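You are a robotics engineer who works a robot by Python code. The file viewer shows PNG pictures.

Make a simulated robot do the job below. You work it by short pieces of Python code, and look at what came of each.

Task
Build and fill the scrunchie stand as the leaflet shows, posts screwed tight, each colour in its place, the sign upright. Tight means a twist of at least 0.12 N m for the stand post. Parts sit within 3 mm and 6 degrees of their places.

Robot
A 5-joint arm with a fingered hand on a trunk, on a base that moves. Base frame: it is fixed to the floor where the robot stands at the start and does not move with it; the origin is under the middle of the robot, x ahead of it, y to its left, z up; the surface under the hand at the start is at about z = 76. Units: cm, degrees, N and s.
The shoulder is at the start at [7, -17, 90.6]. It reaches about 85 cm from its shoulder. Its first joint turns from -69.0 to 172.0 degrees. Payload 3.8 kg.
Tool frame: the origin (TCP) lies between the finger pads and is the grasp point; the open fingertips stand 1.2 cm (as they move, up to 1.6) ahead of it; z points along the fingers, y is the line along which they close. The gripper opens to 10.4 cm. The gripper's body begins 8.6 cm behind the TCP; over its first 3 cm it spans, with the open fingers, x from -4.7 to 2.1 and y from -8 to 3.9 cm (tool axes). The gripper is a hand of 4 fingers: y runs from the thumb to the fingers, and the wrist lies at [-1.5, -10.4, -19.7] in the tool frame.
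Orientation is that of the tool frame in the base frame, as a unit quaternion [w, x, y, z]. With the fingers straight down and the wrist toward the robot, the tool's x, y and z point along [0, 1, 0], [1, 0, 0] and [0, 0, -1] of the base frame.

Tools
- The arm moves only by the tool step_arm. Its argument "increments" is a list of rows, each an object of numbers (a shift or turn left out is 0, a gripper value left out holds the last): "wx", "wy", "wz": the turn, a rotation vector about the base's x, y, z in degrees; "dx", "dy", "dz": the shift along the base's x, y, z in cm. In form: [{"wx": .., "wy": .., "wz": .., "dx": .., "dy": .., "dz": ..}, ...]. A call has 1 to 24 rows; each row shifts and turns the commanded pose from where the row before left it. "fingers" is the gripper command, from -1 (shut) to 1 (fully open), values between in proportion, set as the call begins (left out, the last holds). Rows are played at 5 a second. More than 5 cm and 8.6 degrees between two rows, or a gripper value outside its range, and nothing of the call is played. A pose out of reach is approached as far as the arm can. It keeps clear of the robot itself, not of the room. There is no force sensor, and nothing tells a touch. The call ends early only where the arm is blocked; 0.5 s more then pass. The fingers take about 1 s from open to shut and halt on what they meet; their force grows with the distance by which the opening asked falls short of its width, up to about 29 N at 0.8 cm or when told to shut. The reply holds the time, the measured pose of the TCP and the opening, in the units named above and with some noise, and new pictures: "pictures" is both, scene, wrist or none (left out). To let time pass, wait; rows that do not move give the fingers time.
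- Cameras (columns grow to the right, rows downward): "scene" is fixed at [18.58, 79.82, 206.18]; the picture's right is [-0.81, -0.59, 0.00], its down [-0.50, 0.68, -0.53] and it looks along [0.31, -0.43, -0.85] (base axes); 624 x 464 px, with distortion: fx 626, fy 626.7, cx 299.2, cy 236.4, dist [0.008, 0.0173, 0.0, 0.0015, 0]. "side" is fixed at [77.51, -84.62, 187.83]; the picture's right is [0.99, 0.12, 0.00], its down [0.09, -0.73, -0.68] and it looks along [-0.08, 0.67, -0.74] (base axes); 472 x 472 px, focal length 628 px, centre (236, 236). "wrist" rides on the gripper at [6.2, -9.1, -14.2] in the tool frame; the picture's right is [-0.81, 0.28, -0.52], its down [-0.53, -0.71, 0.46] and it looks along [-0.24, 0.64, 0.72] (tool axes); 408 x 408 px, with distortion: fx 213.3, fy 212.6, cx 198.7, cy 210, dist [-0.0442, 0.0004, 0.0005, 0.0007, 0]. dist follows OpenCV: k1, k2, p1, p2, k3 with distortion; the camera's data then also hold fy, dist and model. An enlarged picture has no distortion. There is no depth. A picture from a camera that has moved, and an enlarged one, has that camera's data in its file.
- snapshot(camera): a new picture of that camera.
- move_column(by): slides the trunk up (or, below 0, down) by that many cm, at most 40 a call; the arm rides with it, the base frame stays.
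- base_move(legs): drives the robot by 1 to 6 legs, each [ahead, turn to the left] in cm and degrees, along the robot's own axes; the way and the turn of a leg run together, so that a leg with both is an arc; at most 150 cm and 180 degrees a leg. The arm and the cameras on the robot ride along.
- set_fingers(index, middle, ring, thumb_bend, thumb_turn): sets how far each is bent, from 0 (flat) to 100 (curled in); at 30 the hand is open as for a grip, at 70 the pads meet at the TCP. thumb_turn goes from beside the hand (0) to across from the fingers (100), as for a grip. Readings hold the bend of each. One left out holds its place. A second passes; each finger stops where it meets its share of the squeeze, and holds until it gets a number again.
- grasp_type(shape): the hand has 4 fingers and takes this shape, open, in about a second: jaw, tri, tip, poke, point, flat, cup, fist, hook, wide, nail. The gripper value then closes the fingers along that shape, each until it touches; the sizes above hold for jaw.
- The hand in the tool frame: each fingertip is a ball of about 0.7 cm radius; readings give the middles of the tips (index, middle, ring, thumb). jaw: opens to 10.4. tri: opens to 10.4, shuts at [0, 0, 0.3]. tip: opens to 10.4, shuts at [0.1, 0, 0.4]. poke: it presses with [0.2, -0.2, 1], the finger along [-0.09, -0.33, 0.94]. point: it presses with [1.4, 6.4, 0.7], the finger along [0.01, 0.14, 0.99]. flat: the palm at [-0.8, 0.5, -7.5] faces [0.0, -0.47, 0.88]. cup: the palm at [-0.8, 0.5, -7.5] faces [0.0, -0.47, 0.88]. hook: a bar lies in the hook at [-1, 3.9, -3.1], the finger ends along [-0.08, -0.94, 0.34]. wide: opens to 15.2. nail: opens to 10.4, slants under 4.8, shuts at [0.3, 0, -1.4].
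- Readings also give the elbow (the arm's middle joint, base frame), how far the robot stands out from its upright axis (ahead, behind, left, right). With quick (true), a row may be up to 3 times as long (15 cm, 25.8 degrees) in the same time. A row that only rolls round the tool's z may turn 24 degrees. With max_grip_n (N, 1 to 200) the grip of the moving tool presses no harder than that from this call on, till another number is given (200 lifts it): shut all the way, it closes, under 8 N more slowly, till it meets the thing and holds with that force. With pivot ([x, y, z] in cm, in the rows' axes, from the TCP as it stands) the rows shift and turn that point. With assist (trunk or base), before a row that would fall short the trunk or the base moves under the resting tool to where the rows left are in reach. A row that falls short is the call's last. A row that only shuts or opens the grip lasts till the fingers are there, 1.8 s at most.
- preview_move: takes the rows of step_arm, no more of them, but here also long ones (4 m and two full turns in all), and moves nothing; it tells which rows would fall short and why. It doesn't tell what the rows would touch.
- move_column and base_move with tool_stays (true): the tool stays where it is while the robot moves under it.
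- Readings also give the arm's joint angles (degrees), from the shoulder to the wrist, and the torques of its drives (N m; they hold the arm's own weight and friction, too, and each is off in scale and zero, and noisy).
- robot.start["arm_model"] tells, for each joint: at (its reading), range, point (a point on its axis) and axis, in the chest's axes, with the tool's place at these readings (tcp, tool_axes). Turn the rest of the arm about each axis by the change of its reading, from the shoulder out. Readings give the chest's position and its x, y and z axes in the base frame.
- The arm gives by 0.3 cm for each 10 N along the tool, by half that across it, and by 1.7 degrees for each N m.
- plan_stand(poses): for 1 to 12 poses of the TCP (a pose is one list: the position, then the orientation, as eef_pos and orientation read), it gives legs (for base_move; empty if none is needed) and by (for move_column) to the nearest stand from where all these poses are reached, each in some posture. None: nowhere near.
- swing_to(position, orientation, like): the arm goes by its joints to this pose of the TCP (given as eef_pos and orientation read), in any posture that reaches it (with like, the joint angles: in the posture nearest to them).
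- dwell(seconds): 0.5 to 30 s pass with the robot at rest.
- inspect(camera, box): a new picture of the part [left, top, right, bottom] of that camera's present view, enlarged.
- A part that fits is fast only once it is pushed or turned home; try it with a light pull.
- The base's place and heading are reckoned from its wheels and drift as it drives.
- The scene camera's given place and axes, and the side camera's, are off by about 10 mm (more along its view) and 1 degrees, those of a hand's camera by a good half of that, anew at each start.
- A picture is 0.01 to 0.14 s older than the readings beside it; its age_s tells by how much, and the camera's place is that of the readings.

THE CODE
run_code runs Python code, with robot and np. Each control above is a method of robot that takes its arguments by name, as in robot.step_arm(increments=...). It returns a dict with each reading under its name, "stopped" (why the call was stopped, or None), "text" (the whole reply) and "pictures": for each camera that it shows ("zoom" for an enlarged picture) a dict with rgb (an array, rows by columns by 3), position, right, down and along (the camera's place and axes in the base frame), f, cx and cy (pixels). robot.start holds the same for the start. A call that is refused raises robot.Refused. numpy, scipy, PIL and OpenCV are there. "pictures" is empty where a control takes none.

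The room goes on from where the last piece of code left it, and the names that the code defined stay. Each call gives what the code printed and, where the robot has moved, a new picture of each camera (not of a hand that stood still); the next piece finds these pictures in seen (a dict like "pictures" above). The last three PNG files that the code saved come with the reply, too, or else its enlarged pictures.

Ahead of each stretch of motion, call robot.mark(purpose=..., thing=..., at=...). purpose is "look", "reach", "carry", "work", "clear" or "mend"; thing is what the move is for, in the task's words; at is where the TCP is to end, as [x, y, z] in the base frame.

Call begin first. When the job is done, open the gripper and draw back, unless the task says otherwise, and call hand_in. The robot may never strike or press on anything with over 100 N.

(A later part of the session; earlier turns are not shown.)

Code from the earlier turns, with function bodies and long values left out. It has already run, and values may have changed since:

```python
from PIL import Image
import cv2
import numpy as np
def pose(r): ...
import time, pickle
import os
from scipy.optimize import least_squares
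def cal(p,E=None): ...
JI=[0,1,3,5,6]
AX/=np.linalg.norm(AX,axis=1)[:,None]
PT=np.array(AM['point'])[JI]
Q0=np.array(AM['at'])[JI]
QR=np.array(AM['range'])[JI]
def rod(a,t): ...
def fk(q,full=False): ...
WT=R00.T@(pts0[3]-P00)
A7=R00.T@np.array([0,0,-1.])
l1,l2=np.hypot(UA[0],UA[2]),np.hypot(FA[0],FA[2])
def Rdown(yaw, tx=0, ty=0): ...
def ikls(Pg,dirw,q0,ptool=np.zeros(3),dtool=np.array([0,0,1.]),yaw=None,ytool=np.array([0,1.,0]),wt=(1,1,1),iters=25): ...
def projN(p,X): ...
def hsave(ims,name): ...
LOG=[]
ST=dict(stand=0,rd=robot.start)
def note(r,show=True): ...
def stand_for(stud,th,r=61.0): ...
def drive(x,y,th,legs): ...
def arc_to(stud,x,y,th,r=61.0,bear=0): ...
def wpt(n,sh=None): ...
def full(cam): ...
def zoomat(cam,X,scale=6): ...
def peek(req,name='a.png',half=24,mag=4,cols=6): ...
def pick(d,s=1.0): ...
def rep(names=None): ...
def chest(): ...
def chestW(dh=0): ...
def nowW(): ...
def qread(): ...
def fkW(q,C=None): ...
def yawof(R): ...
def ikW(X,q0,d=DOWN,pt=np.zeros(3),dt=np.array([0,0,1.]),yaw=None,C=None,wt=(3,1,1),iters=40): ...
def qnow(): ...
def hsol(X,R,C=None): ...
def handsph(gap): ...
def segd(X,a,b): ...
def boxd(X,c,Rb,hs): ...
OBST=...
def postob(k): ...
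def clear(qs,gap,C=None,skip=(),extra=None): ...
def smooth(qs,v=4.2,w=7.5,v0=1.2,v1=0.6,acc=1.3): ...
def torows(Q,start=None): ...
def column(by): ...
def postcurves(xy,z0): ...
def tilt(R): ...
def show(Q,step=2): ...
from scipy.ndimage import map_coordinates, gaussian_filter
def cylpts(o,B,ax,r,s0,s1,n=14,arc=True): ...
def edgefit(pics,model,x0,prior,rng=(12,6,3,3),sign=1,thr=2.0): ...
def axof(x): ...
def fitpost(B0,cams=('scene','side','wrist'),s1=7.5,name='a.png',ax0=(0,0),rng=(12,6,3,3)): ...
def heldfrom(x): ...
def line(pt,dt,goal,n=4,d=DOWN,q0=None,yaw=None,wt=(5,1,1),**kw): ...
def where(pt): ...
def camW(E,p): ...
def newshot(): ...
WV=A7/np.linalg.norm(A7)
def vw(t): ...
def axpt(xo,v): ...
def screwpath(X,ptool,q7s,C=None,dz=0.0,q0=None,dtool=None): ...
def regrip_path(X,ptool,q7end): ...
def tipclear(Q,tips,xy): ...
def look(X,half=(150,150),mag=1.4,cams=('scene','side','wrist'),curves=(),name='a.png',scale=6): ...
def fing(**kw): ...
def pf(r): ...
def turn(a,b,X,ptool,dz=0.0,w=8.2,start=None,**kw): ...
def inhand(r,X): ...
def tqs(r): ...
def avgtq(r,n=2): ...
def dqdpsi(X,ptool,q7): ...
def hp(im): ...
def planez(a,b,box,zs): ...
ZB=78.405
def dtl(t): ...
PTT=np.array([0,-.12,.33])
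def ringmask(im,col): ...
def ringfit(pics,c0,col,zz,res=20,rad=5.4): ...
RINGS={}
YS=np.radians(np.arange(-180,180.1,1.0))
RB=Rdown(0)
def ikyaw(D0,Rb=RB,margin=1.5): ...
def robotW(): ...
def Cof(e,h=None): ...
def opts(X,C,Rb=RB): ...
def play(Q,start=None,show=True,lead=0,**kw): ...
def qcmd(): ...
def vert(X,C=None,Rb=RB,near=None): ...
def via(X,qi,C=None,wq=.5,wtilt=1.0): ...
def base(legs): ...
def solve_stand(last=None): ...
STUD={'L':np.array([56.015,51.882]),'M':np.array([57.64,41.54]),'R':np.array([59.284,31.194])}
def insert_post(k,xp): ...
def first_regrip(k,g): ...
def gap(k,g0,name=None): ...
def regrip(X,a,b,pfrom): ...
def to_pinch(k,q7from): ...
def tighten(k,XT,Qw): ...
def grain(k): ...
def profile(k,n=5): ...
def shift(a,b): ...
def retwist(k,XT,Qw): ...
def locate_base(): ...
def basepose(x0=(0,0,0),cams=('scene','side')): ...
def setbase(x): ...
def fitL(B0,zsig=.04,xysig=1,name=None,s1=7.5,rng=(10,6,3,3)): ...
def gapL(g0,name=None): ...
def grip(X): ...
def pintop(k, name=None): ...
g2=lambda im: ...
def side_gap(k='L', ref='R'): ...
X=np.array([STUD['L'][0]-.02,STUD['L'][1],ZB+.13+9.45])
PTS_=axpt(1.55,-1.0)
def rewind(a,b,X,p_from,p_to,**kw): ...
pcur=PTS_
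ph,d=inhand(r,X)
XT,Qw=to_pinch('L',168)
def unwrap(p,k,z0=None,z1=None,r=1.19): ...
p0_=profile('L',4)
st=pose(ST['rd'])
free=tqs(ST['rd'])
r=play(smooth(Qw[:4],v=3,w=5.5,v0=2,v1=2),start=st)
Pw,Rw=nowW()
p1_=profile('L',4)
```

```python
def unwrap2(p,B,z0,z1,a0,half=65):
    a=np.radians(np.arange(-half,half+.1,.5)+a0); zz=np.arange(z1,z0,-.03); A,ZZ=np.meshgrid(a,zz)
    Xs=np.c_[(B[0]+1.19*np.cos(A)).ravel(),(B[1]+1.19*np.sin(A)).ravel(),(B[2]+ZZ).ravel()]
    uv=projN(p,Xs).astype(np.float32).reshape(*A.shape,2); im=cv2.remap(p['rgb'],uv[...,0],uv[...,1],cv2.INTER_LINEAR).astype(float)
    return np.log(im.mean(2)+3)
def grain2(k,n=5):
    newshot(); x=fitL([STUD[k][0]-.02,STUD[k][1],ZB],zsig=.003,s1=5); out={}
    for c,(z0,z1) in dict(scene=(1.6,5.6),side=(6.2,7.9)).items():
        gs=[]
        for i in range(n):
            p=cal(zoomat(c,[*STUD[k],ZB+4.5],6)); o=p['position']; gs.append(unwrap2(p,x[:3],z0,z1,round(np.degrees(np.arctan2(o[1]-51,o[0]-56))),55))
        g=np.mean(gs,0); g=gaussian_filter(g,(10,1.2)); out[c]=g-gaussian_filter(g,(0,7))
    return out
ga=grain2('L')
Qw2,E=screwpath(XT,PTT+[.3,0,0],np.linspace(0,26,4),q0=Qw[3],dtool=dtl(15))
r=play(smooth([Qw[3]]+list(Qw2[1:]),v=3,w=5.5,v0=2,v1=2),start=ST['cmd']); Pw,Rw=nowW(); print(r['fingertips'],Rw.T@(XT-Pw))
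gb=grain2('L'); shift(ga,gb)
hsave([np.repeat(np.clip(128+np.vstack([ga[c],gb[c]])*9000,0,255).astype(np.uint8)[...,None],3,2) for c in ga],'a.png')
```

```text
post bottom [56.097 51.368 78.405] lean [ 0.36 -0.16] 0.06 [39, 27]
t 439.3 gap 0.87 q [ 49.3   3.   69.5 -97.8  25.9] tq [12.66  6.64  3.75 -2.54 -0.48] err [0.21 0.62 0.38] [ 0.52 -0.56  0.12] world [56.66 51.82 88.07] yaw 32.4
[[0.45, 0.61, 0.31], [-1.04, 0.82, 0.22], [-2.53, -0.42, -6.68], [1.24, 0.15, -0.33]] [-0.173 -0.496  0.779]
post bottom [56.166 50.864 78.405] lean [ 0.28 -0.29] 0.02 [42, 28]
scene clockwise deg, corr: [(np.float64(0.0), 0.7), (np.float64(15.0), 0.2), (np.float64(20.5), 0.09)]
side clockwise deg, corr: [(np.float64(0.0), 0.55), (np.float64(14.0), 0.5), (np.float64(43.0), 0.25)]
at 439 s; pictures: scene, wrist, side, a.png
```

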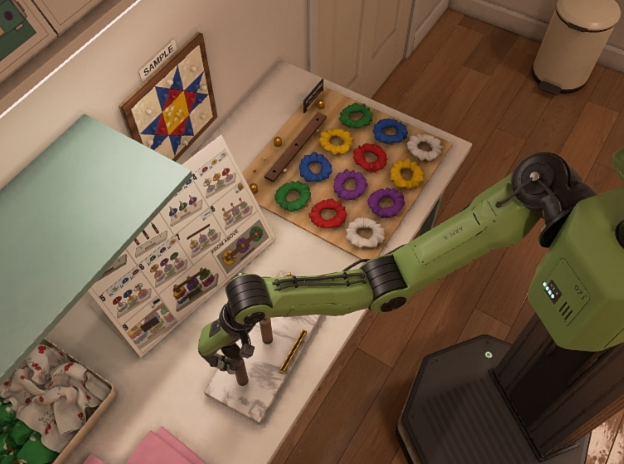

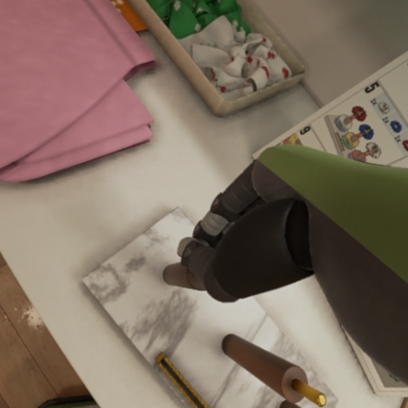

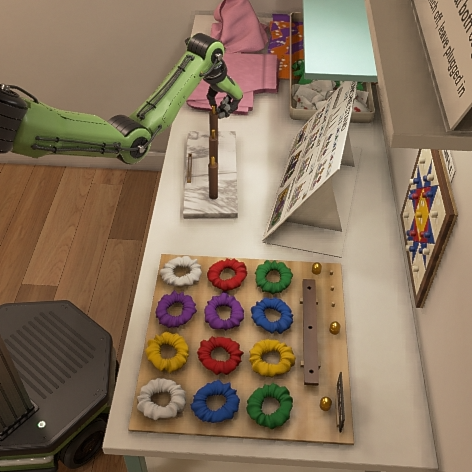

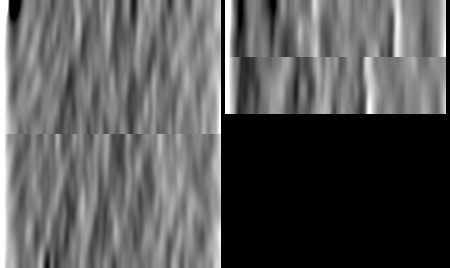

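```python
robot.mark(purpose="mend",thing="stand post",at=XT.round(1).tolist())
r=note(robot.step_arm(increments=[{}],fingers=0.1),False); print(tqs(r),r['finger_gap'])
newshot(); bp=basepose(ST['bp']+[0,-.5,0]); setbase(bp); print(STUD)
gc=grain2('L'); shift(ga,gc); side_gap('L'); side_gap('M')
hsave([np.repeat(np.clip(128+np.vstack([ga[c],gb[c],gc[c]])*9000,0,255).astype(np.uint8)[...,None],3,2) for c in ga],'a.png')
```

```text
[16.84  0.81  5.5   0.28  0.06] 5.85
base pose [ 0.008 -1.066 -0.776] rms 0.82 [29709, 42575]
{'L': array([56.163, 50.837]), 'M': array([57.648, 40.474]), 'R': array([59.152, 30.107])}
post bottom [56.165 50.816 78.405] lean [ 0.25 -0.08] 0.01 [42, 28]
scene clockwise deg, corr: [(np.float64(0.0), 0.66), (np.float64(12.0), 0.23), (np.float64(26.5), 0.09)]
side clockwise deg, corr: [(np.float64(14.5), 0.51), (np.float64(0.0), 0.48), (np.float64(38.5), 0.28)]
   top of L above R 0.007
   top of M above R -0.004
at 441 s; pictures: scene, wrist, side, a.png
```

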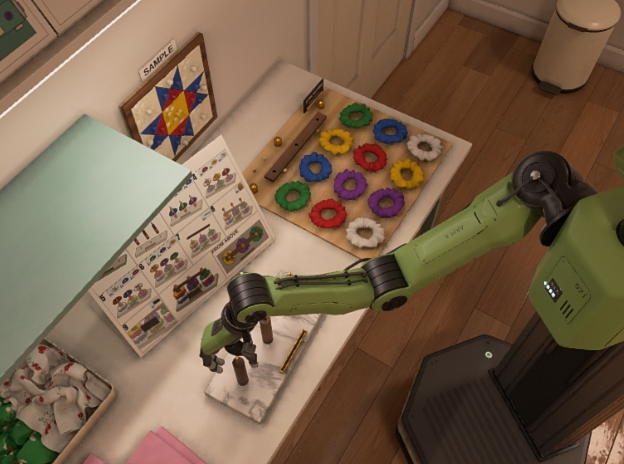

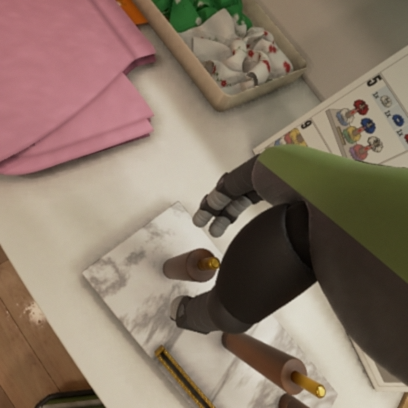

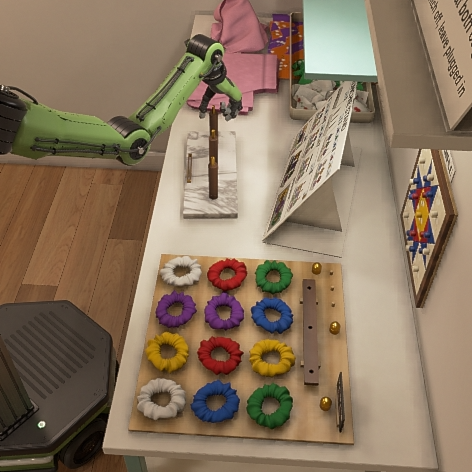

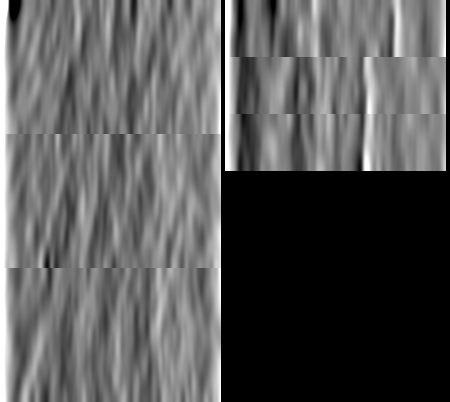

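```python
def frames(q):
    Rm=np.eye(3); t=np.zeros(3); pts=[];axs=[];Rs=[]
    for i in range(5):
        pts.append(Rm@PT[i]+t); axs.append(Rm@AX[i])
        Ri=rod(AX[i],np.radians(q[i]-Q0[i])); t=t+Rm@(PT[i]-Ri@PT[i]); Rm=Rm@Ri; Rs.append(Rm)
    return np.array(pts),np.array(axs),Rs
def greg(q,j):
    pts,axs,Rs=frames(q); k=np.cross([0,0,1.],axs[j]); return np.r_[np.concatenate([k@Rs[i] for i in range(j,5)]),1]
def qof(l): return np.array([l['joint angles'][i] for i in JI])
RD=[l for l in LOG if 'joint angles' in l]
def isfree(l):
    if l['shape']=='fingers': return l['bend'][3]<=72 and l['bend'][0]<=31 and l['finger_gap']>5.3
    return l['finger_gap']>4.9
FR=[l for l in RD if isfree(l)]; GM=[]
for j in range(5):
    A=np.array([greg(qof(l),j) for l in FR]); y=np.array([tqs(l)[j] for l in FR]); w=np.linalg.solve(A.T@A+2e-3*np.eye(A.shape[1]),A.T@y); GM.append(w); print(j,len(y),'rms',np.std(A@w-y).round(3))
SIG=np.array([.55,.5,.4,.08,.05])
def dtau(l): q=qof(l); return tqs(l)-np.array([greg(q,j)@GM[j] for j in range(5)])
def wrench(ls,ptool,Msig=.4):
    q=qof(ls[0]); P,R,pts,axs=fk(q,True); X=P+R@ptool; d=np.mean([dtau(l) for l in ls],0); sg=SIG/np.sqrt(min(len(ls),2))
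    J=np.c_[np.cross(axs,(X[None]-pts)/100),axs]; S0_=np.diag(np.array([20,20,4,Msig,Msig,5.])**2)
    K=S0_@J.T@np.linalg.inv(J@S0_@J.T+np.diag(sg**2)); w=K@d; C=S0_-K@J@S0_
    return w[:3].round(1),w[3:5].round(2),'CW twist %.2f +- %.2f'%(-w[5],np.sqrt(C[5,5]))
def circum(l):
    t=np.array([vw(x) for x in l['fingertips']])[[0,1,3]]; d=np.array([1.65,1.65,1.75])
    return least_squares(lambda c:np.linalg.norm(t[:,:2]-c,axis=1)-d,[1.5,-1]).x
bytime=lambda a,b:[l for l in RD if a-.05<=l['t']<=b+.05]
for nm,a,b,ph in [('M run1',47.5,47.5,(1.1,-.55)),('M run2',67.4,67.4,(1.63,-.68)),('M run3',86.6,86.6,(1.2,-.9)),('M run4',104.8,104.8,(1.1,-1)),('M seat a',118.8,118.8,(.53,-1.37)),('M seat b',123.5,123.5,(.93,-1.19)),('M seat c',134.4,135.5,(2.27,-1.03)),('M seat d',144.7,145.8,(.69,-1.98)),
   ('R run1',191.4,191.4,(1.55,-1.2)),('R run2',210.4,210.4,(1.89,-.96)),('R run3',228.6,228.6,(1.48,-1.2)),('R run4',246.9,246.9,(1.92,-.87)),('R seat',266.5,266.5,(1.87,-1.08)),
   ('L run1',327.5,327.5,(1.77,-.84)),('L run2',346,346,(1.77,-.97)),('L run3',365.3,365.3,(1.64,-1.05)),('L run4',384.8,384.8,(1.45,-.91)),('L run5a',402,402,(1.88,-1.13)),('L run5b',406.7,406.7,(1.3,-1.3)),('L seat',426.5,426.5,(1.7,-.73))]:
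    print(nm,wrench(bytime(a,b),axpt(*ph)+2*WV))
for nm,a,b,pt_ in [('M tri half',153.5,153.5,(.23,-.29)),('M tri',155.1,155.1,(.25,-.22)),('R tri',279.2,280.3,(-.23,-.15)),('R esc',288.8,288.8,(-.4,-.7)),('L tri half',437.6,437.6,(-.26,-.06)),('L esc',439.3,439.3,(-.6,-.7))]:
    print(nm,wrench(bytime(a,b),np.array([*pt_,.33]),.25))
```

```text
0 67 rms 0.458
1 67 rms 0.425
2 67 rms 0.28
3 67 rms 0.066
4 67 rms 0.049
M run1 (array([0.4, 6. , 1.2]), array([0.  , 0.15]), 'CW twist 0.06 +- 0.05')
M run2 (array([-2.1, -0.1, -1.7]), array([-0.  ,  0.06]), 'CW twist 0.02 +- 0.06')
M run3 (array([3.8, 8.1, 0.3]), array([0.  , 0.18]), 'CW twist 0.02 +- 0.05')
M run4 (array([2.9, 9.5, 0.3]), array([ 0.  , -0.12]), 'CW twist 0.01 +- 0.05')
M seat a (array([-0.6, -6.2, -0.3]), array([-0.  ,  0.03]), 'CW twist 0.16 +- 0.05')
M seat b (array([-3.4,  1.6,  1. ]), array([ 0.  , -0.03]), 'CW twist 0.14 +- 0.05')
M seat c (array([-8.4, -2.8,  0.8]), array([ 0.  , -0.08]), 'CW twist 0.11 +- 0.05')
M seat d (array([ 0.7, -9.1,  1.3]), array([0.  , 0.08]), 'CW twist 0.10 +- 0.04')
R run1 (array([-0.8, -0.6, -0.3]), array([ 0.  , -0.15]), 'CW twist 0.03 +- 0.05')
R run2 (array([-3.2, -4.9,  0.1]), array([-0.  , -0.03]), 'CW twist 0.07 +- 0.06')
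R run3 (array([ 0.4, -3. , -1.2]), array([-0.  ,  0.07]), 'CW twist 0.06 +- 0.05')
R run4 (array([-3.5, -9.3, -0.7]), array([-0.01,  0.15]), 'CW twist 0.10 +- 0.06')
R seat (array([-1.6, -4.7,  1. ]), array([-0.  ,  0.07]), 'CW twist 0.13 +- 0.06')
L run1 (array([-2.3, -4.8,  0.1]), array([-0.  ,  0.04]), 'CW twist 0.08 +- 0.06')
L run2 (array([-0.2, -2.8, -0.2]), array([-0.  ,  0.02]), 'CW twist 0.13 +- 0.06')
L run3 (array([ 1.8, -1.2, -1.3]), array([-0.  ,  0.14]), 'CW twist 0.10 +- 0.06')
L run4 (array([-2. ,  1.1, -1.5]), array([-0.01,  0.19]), 'CW twist 0.01 +- 0.05')
L run5a (array([ 0.4,  3.5, -0.6]), array([0.  , 0.05]), 'CW twist 0.07 +- 0.06')
L run5b (array([10.8,  8.2, -4.1]), array([0.  , 0.04]), 'CW twist 0.15 +- 0.05')
L seat (array([-3.5, -3.8,  0.3]), array([-0.  ,  0.06]), 'CW twist 0.08 +- 0.05')
M tri half (array([-1.5,  3.5, -0.3]), array([-0.  , -0.03]), 'CW twist 0.16 +- 0.11')
M tri (array([ 3.1,  7. , -1.3]), array([0.01, 0.18]), 'CW twist 0.23 +- 0.11')
R tri (array([-2.8, -3.9,  1.3]), array([0.01, 0.12]), 'CW twist 0.23 +- 0.10')
R esc (array([-13. , -12.3,  -1.8]), array([0.  , 0.11]), 'CW twist 0.12 +- 0.10')
L tri half (array([-0.1, -5.8,  2. ]), array([0.  , 0.06]), 'CW twist 0.26 +- 0.11')
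L esc (array([-13.6,  -9.5,  -0.8]), array([-0.01, -0.06]), 'CW twist 0.16 +- 0.10')
at 441 s; pictures: none, as the robot has not moved
```

```python
def seam(k,n=4):
    x=fitL([STUD[k][0]-.02,STUD[k][1],ZB],zsig=.003,s1=5); gs=[]
    for i in range(n):
        p=cal(zoomat('side',[*STUD[k],ZB+4.5],6)); gs.append(unwrap2(p,x[:3],6.2 if k=='L' else 5,7.6,-81,55))
    g=np.mean(gs,0).mean(0); g=gaussian_filter(g,1.0); d=np.gradient(g); d=d-gaussian_filter(d,8); i=int(np.argmax(d[25:-15]))+25
    return -81-55+i/2,round(float(d[i]/d[25:-15].std()),1)
XT=np.array([STUD['L'][0]-.01,STUD['L'][1],ZB+10.35-1.75]); PT2=np.array([.08,-.12,.33])
Qw,E=screwpath(XT,PT2,np.linspace(-30,0,4),q0=[50,1,65,-95],dtool=dtl(24)); print(E.T.round(2),[round(yawof(fkW(q)[1]),1) for q in Qw])
print(seam('L'))
robot.mark(purpose="reach",thing="stand post",at=XT.round(1).tolist())
q=qnow(); qm=screwpath(XT+[0,0,.2],PT2,[0],q0=q,dtool=dtl(20))[0][0]
r=play(smooth([q,qm,Qw[0]],v=3,w=8,v0=1,v1=.8)); Pw,Rw=nowW(); print(Rw.T@(XT-Pw),r['fingertips']); st=pose(r)
newshot(); s0=seam('L'); print(s0)
robot.mark(purpose="work",thing="stand post",at=XT.round(1).tolist())
r=note(robot.step_arm(increments=[{}],fingers=-1,max_grip_n=26),False); Pw,Rw=nowW(); print(r['fingertips'],Rw.T@(XT-Pw),tqs(r)); print(wrench([r],PT2,.3))
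newshot(); look(XT,half=(110,130),mag=1.8)
```

```text
[[0.   0.   0.   0.  ]
 [6.38 4.68 2.85 0.96]] [np.float64(83.5), np.float64(73.8), np.float64(64.2), np.float64(54.8)]
post bottom [56.165 50.816 78.405] lean [ 0.25 -0.06] 0.01 [42, 28]
(-67.0, 5.7)
t 443.2 gap 5.85 q [ 58.   -0.1  51.5 -97.6 -30.1] tq [18.71 -0.64  5.41  0.2   0.03] err [ 0.02 -0.08 -0.02] [ 0.34 -0.3  -0.07] world [56.25 51.01 87.23] yaw 83.3
[ 0.105 -0.066  0.275] [[0.75, 3.54, 0.42], [-0.87, 3.53, 0.42], [-2.53, -0.66, -5.57], [0.04, -3.68, 0.27]]
post bottom [56.166 50.813 78.405] lean [0.21 0.01] 0.04 [42, 28]
(-67.0, 5.3)
[[0.9, 1.54, 0.44], [-1.0, 1.53, 0.39], [-2.46, -0.69, -5.75], [-0.06, -2.0, 0.28]] [ 0.113 -0.07   0.251] [17.7  -2.09  4.95 -0.3   0.05]
(array([-2.3,  2.2, -0.7]), array([ 0.  , -0.06]), 'CW twist -0.09 +- 0.08')
at 445 s; pictures: scene, wrist, side, a.png
```

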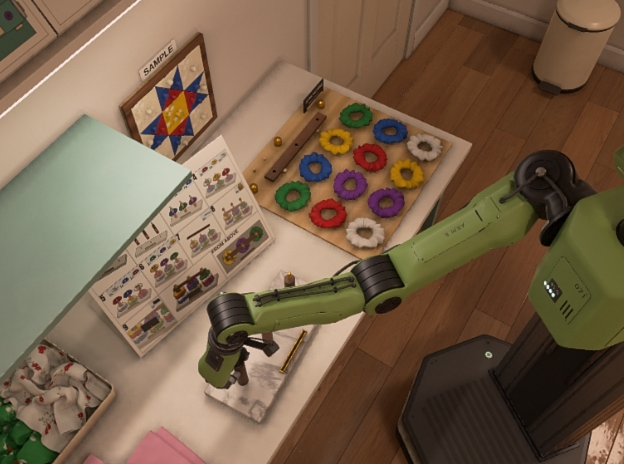

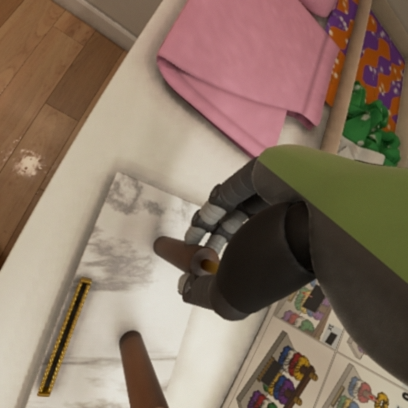

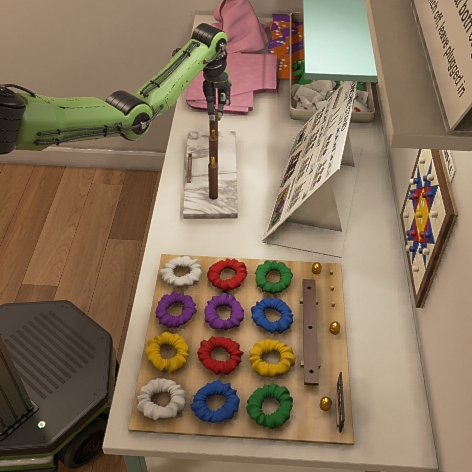

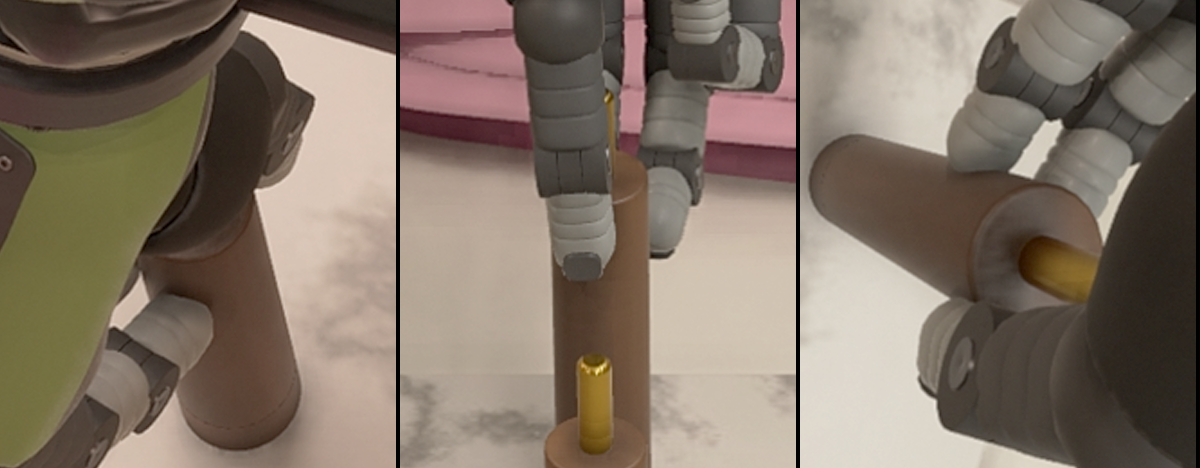

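```python
import inspect as _i
print(np.round(Qw,1), XT, PT2, st)
print(qnow(), qcmd())
```

```text
[[ 58.3  -0.1  50.5 -97.4 -30. ]
 [ 57.5   0.5  52.1 -97.4 -20. ]
 [ 56.7   1.1  53.7 -97.7 -10. ]
 [ 56.    1.7  55.2 -98.2   0. ]] [56.153 50.837 87.005] [ 0.08 -0.12  0.33] (array([57.35, 50.38, 87.23]), array([[-0.991,  0.12 ,  0.053],
       [ 0.082,  0.886, -0.456],
       [-0.102, -0.448, -0.888]]))
[ 57.225  -0.065  52.595 -97.584 -29.92 ] [ 58.3    -0.133  50.456 -97.445 -29.998]
at 445 s; pictures: none, as the robot has not moved
```

```python
robot.mark(purpose='work',thing='left stand post (check tight)',at=[56.2,50.8,87.0])
r=play(smooth(Qw,v=3,w=5.5,v0=2,v1=2),start=st)
ls=[r]
for i in range(2): ls.append(note(robot.dwell(seconds=0.5),False))
print(wrench(ls,PT2,.3), [l['finger_gap'] for l in ls], ls[-1]['bend'])
print(seam('L'))
```

```text
t 447.0 gap 1.54 q [ 55.9   1.5  55.8 -98.   -0.4] tq [18.06 -4.13  4.89 -0.57  0.37] err [0.08 0.08 0.05] [ 0.64 -0.26  0.31] world [56.44 51.08 87.31] yaw 55.2
(array([-1.3,  7.8, -0.5]), array([0.01, 0.15]), 'CW twist 0.17 +- 0.07') [1.54, 1.64, 1.63] [67.0, 63.0, 100.0, 62.0, 100.0]
post bottom [56.166 50.816 78.405] lean [ 0.2  -0.03] 0.01 [39, 26]
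(-67.0, 5.8)
at 448 s; pictures: scene, wrist, side, 703_zoom.png, 704_zoom.png, 705_zoom.png
```

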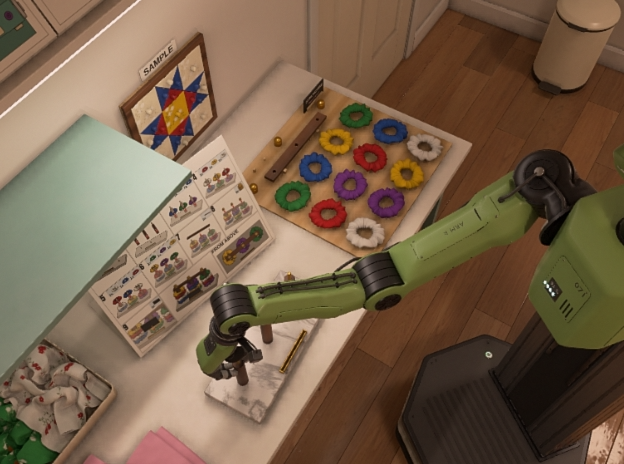

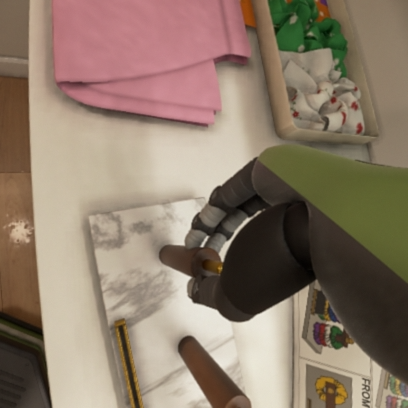

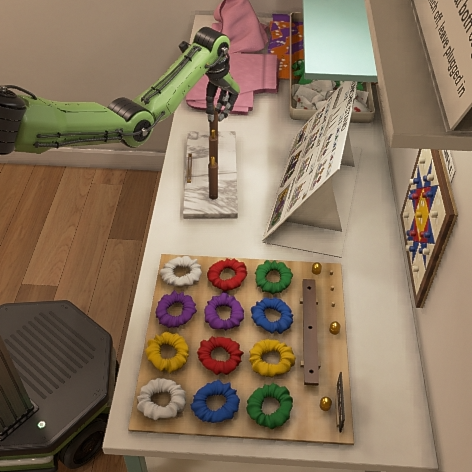

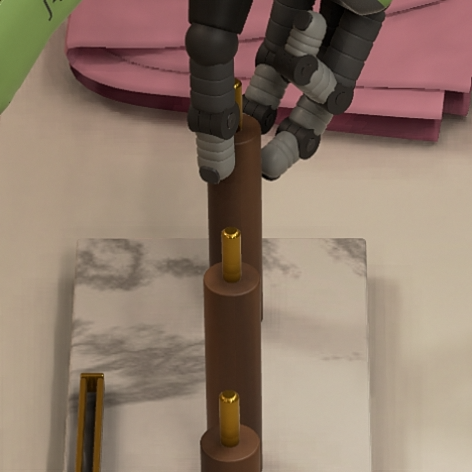

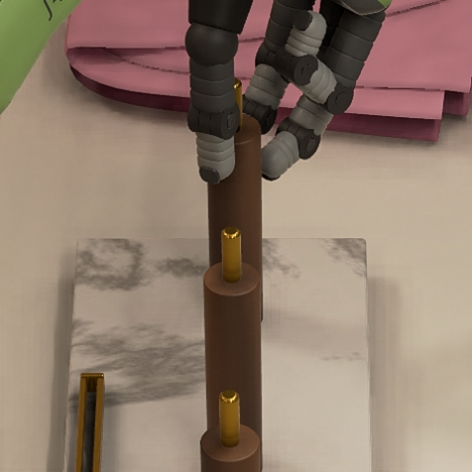

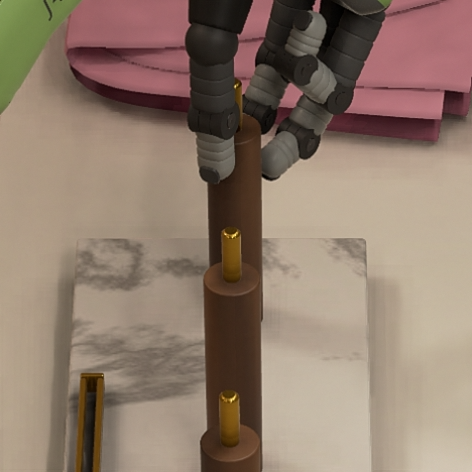

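```python
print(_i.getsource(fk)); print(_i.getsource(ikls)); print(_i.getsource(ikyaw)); print(len(YS),QR,l1,l2,WT,A7)
t0=time.time()
for i in range(100): ikyaw(np.array([50,-20,-40.]),RB)
print((time.time()-t0)/100, os.cpu_count())
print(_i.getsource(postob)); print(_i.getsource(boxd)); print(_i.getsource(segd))
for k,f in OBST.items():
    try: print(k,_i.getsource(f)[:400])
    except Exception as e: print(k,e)
```

```text
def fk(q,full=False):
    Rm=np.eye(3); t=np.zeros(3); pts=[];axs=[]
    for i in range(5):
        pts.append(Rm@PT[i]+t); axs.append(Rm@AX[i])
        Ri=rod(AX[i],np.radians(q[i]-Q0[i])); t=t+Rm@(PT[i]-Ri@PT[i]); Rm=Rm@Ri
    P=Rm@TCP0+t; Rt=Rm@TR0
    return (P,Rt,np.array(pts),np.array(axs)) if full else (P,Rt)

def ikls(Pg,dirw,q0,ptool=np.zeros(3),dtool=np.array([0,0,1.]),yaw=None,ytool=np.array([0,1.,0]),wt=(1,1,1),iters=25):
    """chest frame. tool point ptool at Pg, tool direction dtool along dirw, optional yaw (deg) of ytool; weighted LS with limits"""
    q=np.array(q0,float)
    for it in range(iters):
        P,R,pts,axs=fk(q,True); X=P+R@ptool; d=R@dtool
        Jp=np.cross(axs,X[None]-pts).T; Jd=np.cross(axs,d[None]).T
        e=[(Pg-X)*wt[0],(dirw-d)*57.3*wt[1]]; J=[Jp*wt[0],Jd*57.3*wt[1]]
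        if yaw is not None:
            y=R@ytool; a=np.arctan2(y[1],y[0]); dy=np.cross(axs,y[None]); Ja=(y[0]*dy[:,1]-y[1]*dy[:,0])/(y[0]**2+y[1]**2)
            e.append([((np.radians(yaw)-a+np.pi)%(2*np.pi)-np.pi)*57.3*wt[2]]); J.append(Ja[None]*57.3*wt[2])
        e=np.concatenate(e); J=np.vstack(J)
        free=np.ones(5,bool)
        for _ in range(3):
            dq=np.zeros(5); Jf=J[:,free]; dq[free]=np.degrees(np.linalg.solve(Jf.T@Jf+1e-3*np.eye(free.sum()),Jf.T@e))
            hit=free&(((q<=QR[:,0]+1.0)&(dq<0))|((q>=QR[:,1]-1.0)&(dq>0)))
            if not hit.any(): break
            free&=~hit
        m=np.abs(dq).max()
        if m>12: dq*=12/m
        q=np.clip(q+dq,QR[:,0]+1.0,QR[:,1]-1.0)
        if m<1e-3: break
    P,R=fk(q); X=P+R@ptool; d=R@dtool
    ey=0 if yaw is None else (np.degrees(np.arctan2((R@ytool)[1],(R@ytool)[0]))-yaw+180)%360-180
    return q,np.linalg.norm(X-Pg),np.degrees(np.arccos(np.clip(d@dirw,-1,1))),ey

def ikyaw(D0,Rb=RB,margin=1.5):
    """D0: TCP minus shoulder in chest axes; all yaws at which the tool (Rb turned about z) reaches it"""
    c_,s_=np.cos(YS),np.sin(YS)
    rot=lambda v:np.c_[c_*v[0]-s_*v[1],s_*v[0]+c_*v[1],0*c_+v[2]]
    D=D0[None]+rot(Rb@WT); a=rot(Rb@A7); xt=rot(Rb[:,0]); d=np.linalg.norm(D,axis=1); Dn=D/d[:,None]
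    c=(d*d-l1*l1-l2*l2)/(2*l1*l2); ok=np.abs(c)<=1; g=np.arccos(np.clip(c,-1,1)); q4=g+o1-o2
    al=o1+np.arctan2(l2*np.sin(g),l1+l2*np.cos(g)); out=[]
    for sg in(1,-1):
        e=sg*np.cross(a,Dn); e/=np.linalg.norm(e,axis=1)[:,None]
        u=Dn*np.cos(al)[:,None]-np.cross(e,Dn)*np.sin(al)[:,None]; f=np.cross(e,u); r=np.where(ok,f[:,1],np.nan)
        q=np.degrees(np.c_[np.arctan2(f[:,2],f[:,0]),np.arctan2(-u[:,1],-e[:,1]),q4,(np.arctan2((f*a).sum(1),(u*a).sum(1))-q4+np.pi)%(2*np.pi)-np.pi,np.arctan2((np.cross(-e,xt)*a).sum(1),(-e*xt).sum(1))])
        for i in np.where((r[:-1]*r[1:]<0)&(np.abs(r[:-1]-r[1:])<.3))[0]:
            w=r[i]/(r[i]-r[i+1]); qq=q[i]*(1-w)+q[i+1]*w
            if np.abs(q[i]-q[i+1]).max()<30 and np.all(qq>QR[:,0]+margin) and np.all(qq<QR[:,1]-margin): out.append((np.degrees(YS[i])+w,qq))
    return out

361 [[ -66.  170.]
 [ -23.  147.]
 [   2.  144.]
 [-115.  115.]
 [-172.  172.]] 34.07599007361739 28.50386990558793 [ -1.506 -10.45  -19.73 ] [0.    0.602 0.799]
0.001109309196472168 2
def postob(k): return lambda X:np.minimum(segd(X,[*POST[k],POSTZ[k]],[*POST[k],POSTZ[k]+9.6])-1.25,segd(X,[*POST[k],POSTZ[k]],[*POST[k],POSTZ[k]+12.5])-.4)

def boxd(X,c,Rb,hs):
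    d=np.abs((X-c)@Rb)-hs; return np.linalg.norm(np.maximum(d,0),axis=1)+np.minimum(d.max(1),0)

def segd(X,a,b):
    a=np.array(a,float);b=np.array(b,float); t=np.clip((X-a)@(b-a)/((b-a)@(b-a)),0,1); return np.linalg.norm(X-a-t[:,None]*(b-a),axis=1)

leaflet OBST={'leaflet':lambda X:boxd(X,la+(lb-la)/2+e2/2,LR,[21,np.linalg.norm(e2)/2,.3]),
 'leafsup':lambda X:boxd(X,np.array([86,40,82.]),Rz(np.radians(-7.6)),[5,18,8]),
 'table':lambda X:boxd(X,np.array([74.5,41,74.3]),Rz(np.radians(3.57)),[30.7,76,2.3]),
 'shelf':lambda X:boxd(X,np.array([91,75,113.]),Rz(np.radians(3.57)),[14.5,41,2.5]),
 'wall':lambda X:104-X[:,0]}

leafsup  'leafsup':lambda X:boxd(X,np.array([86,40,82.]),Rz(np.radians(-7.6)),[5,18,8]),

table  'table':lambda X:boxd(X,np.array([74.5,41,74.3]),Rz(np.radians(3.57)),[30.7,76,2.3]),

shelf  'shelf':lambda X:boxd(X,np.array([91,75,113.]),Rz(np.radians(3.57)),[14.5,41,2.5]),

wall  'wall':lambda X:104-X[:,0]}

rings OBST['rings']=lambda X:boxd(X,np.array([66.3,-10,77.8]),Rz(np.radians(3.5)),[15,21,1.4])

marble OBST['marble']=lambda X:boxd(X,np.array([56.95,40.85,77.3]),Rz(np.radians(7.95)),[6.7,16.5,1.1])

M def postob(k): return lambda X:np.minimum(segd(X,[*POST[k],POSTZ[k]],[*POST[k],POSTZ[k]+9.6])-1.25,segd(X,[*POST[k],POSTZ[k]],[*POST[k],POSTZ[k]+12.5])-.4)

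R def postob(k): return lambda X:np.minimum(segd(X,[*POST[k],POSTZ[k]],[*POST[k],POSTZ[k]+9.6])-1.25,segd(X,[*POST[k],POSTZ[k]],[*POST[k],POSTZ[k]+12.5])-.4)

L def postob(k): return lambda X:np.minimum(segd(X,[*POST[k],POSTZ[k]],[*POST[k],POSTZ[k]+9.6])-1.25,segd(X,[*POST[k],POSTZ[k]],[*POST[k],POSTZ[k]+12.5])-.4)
at 448 s; pictures: none, as the robot has not moved
```

```python
def Rb_(th,ph=0): return Rdown(0,ph,th)
GX=np.arange(-10,80.1,3.); GY=np.arange(-75,60.1,3.); THS=[-24,-16,-8,0,8,16,24]; DZ=[-15,-22,-29,-36,-43,-50,-57]
TAB={}
t0=time.time()
for th in THS:
    Rb=Rb_(th)
    for dz in DZ:
        A=np.full((len(GX),len(GY),6),np.nan)
        for i,x in enumerate(GX):
            for j,y in enumerate(GY):
                rr=np.hypot(x,y)
                if rr<22 or np.hypot(rr,dz)>86: continue
                o=ikyaw(np.array([x,y,dz*1.]),Rb,3)
                o=[s for s in o if s[1][3]<20 and abs(s[1][4])<110]
                if o:
                    b=np.degrees(np.arctan2(y,x)); s=min(o,key=lambda s:abs(s[1][1])*.5+abs(s[1][3]+80)*.3); A[i,j]=np.r_[s[0],s[1]]
        TAB[th,dz]=A
print(time.time()-t0)
rowsI=[]
for dz in DZ:
    row=[]
    for th in THS:
        A=TAB[th,dz][::-1,::-1]; v=np.nan_to_num((A[...,0]+120)/240,nan=0); im=cv2.applyColorMap((np.clip(v,0,1)*255).astype(np.uint8),cv2.COLORMAP_JET)[...,::-1].copy(); im[np.isnan(A[...,0])]=255
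        im=cv2.resize(im,None,fx=4,fy=4,interpolation=cv2.INTER_NEAREST); cv2.circle(im,(int(60/3*4+2),int(80/3*4+2)),3,(0,0,0),-1); cv2.putText(im,f'{th},{dz}',(2,12),0,.4,(0,0,0)); im[-1]=0; im[:,-1]=0; row.append(im)
    rowsI.append(np.hstack(row))
Image.fromarray(np.vstack(rowsI)).save('a.png')
```

```text
57.534711837768555
at 448 s; pictures: a.png
```

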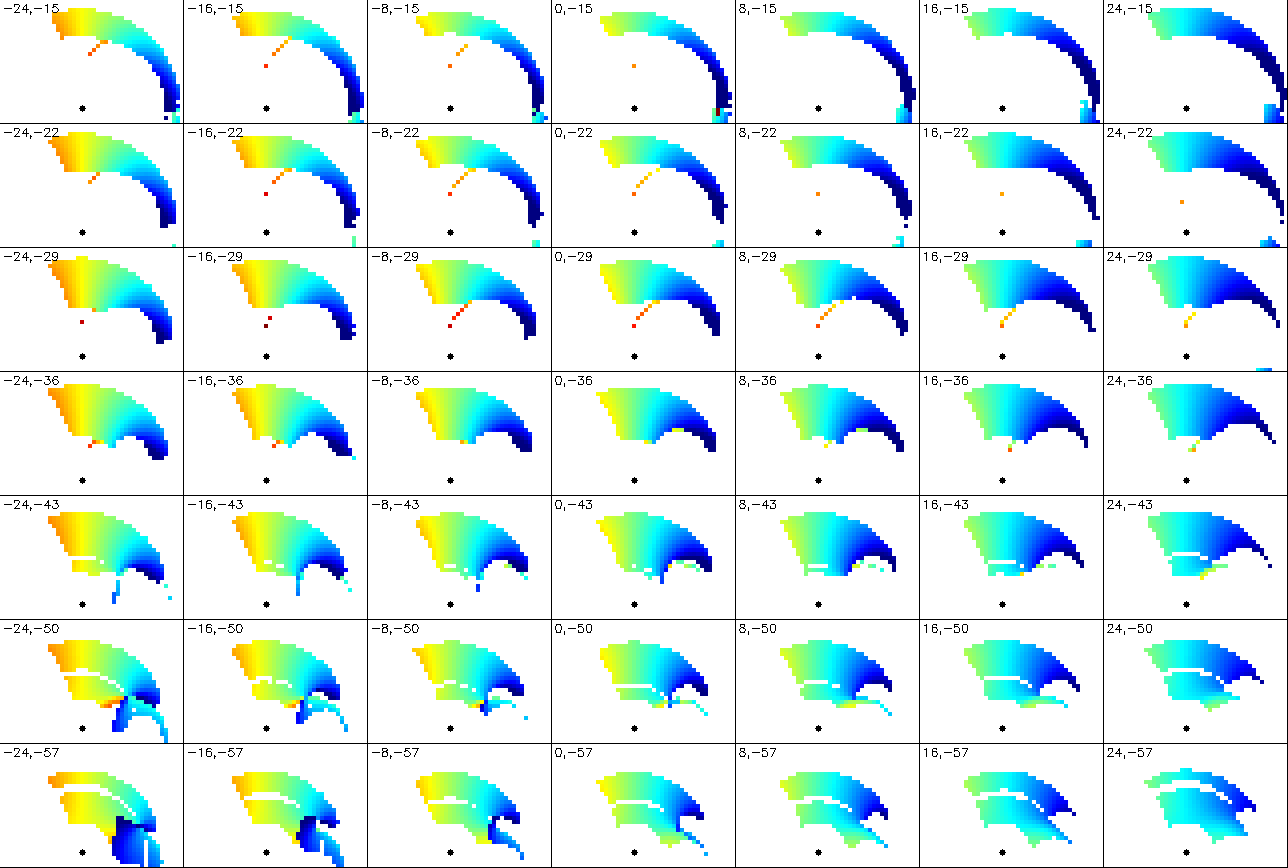

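```python
from scipy.ndimage import binary_closing
TT=np.array([[TAB[th,dz] for dz in DZ] for th in THS]) # th,dz,x,y,6
OKT=~np.isnan(TT[...,0])
OKT2=OKT.copy()
for a in range(7):
    for b in range(4,7): OKT2[a,b]|=binary_closing(OKT[a,b],np.ones((2,2)))
LAY=[('L','blue'),('M','green'),('R','purple'),('L','white'),('M','yellow'),('R','red'),('L','red'),('M','blue'),('R','white'),('L','yellow'),('M','purple'),('R','green')]
stands=np.array([(x,y,t,h) for x in np.arange(-6,16.1,2) for y in np.arange(-10,46,2.) for t in np.arange(-15,70,3.) for h in np.arange(104,135,3.5)])
def lookup(X,S=stands):
    t=np.radians(S[:,2]); dx=X[0]-S[:,0]; dy=X[1]-S[:,1]; u=np.cos(t)*dx+np.sin(t)*dy-7; v=-np.sin(t)*dx+np.cos(t)*dy+16.95; w=X[2]-S[:,3]
    i=np.round((u+10)/3).astype(int); j=np.round((v+75)/3).astype(int); k=np.round((-w-15)/7).astype(int)
    ok=(i>=0)&(i<len(GX))&(j>=0)&(j<len(GY))&(k>=0)&(k<7); i=np.clip(i,0,len(GX)-1); j=np.clip(j,0,len(GY)-1); k=np.clip(k,0,6)
    return OKT2[:,k,i,j].T&ok[:,None], TT[:,k,i,j,0].T+S[:,2:3]
PK={k:lookup([*v['c'],78.3])[0]&lookup([*v['c'],82])[0] for k,v in RINGS.items()}
PL={k:lookup([*STUD[k],94])[0]&lookup([*STUD[k],84])[0] for k in 'LMR'}
bycol={}
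for k,v in RINGS.items(): bycol.setdefault(v['col'],[]).append(k)
for sel,name in[(slice(1,6),'16'),(slice(0,7),'24')]:
    F={(k,p):(PK[k]&PL[p])[:,sel].any(1) for k in RINGS for p in 'LMR'}
    tot=0
    for col,(a,b) in bycol.items():
        p1,p2=[p for p,c in LAY if c==col]
        tot=tot+np.maximum(F[a,p1].astype(int)+F[b,p2],F[b,p1].astype(int)+F[a,p2])
    print(name,np.bincount(tot)); ii=np.where(tot==tot.max())[0]; print(stands[ii[::max(1,len(ii)//15)]])
```

```text
16 [57019  3124  3189  4837  6623  3299  2744  3085  2716   627   349    80
     4]
[[ -2.    6.   30.  121.5]
 [  6.    4.   39.  132. ]
 [  6.    6.   36.  132. ]
 [  8.    6.   36.  132. ]]
24 [53794  3119  3012  4927  7041  3267  2908  3517  3808  1067   845   350
    41]
[[ -4.    4.   36.  121.5]
 [ -4.    8.   36.  121.5]
 [ -2.    6.   30.  121.5]
 [ -2.    8.   30.  121.5]
 [  0.    8.   30.  128.5]
 [  6.    2.   39.  132. ]
 [  6.    4.   36.  132. ]
 [  6.    4.   42.  132. ]
 [  8.    0.   45.  132. ]
 [  8.    2.   42.  132. ]
 [  8.    6.   36.  132. ]
 [  8.    8.   39.  132. ]
 [ 10.   -2.   42.  132. ]
 [ 10.    0.   45.  132. ]
 [ 10.    4.   39.  132. ]
 [ 12.   -4.   48.  132. ]
 [ 12.   -2.   48.  132. ]
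 [ 12.    0.   45.  132. ]
 [ 14.   -4.   51.  132. ]
 [ 14.    0.   48.  132. ]
 [ 16.   -2.   48.  132. ]]
at 448 s; pictures: none, as the robot has not moved
```

```python
seen_=set()
for l in LOG:
    if l.get('shape')=='tri':
        g=round(l['finger_gap']*2)/2
        if g not in seen_: seen_.add(g); print(l['finger_gap'],l['bend'],l['fingertips'])
newshot()
look([*RINGS[(1,1)]['c'],78.1],half=(220,220),mag=1.3,cams=('scene','side'))
```

```text
10.2 [31.0, 30.0, 93.0, 30.0, 97.0] [[0.77, 5.86, 0.23], [-0.88, 5.89, 0.35], [-2.59, -0.71, -5.25], [-0.08, -6.02, 0.14]]
5.87 [47.0, 47.0, 95.0, 47.0, 100.0] [[0.88, 3.55, 0.4], [-0.88, 3.73, 0.34], [-2.49, -0.68, -5.48], [-0.05, -3.71, 0.25]]
1.55 [65.0, 65.0, 100.0, 62.0, 100.0] [[0.9, 1.28, 0.38], [-0.72, 1.38, 0.35], [-2.46, -0.64, -6.4], [-0.04, -1.83, 0.25]]
6.72 [39.0, 33.0, 38.0, 61.0, 100.0] [[0.7, 4.32, 0.63], [-1.01, 5.41, 0.46], [-2.99, 4.8, -0.14], [0.2, -1.74, 0.19]]
6.82 [44.0, 44.0, 95.0, 44.0, 99.0] [[0.96, 3.98, 0.39], [-0.87, 4.07, 0.43], [-2.52, -0.73, -5.47], [0.01, -4.11, 0.33]]
5.62 [48.0, 48.0, 95.0, 50.0, 100.0] [[0.96, 3.54, 0.4], [-0.87, 3.58, 0.39], [-2.48, -0.69, -5.48], [-0.02, -3.74, 0.21]]
1.21 [65.0, 68.0, 100.0, 62.0, 100.0] [[0.97, 1.22, 0.48], [-0.97, 0.97, 0.43], [-2.53, -0.38, -6.68], [-0.09, -1.96, 0.23]]
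5.05 [51.0, 51.0, 95.0, 50.0, 100.0] [[0.89, 3.18, 0.24], [-0.9, 3.22, 0.28], [-2.44, -0.72, -5.45], [-0.03, -3.29, 0.3]]
1.96 [64.0, 63.0, 96.0, 62.0, 100.0] [[0.98, 1.52, 0.43], [-0.92, 1.63, 0.39], [-2.53, -0.71, -5.7], [0.09, -1.82, 0.32]]
at 448 s; pictures: a.png
```

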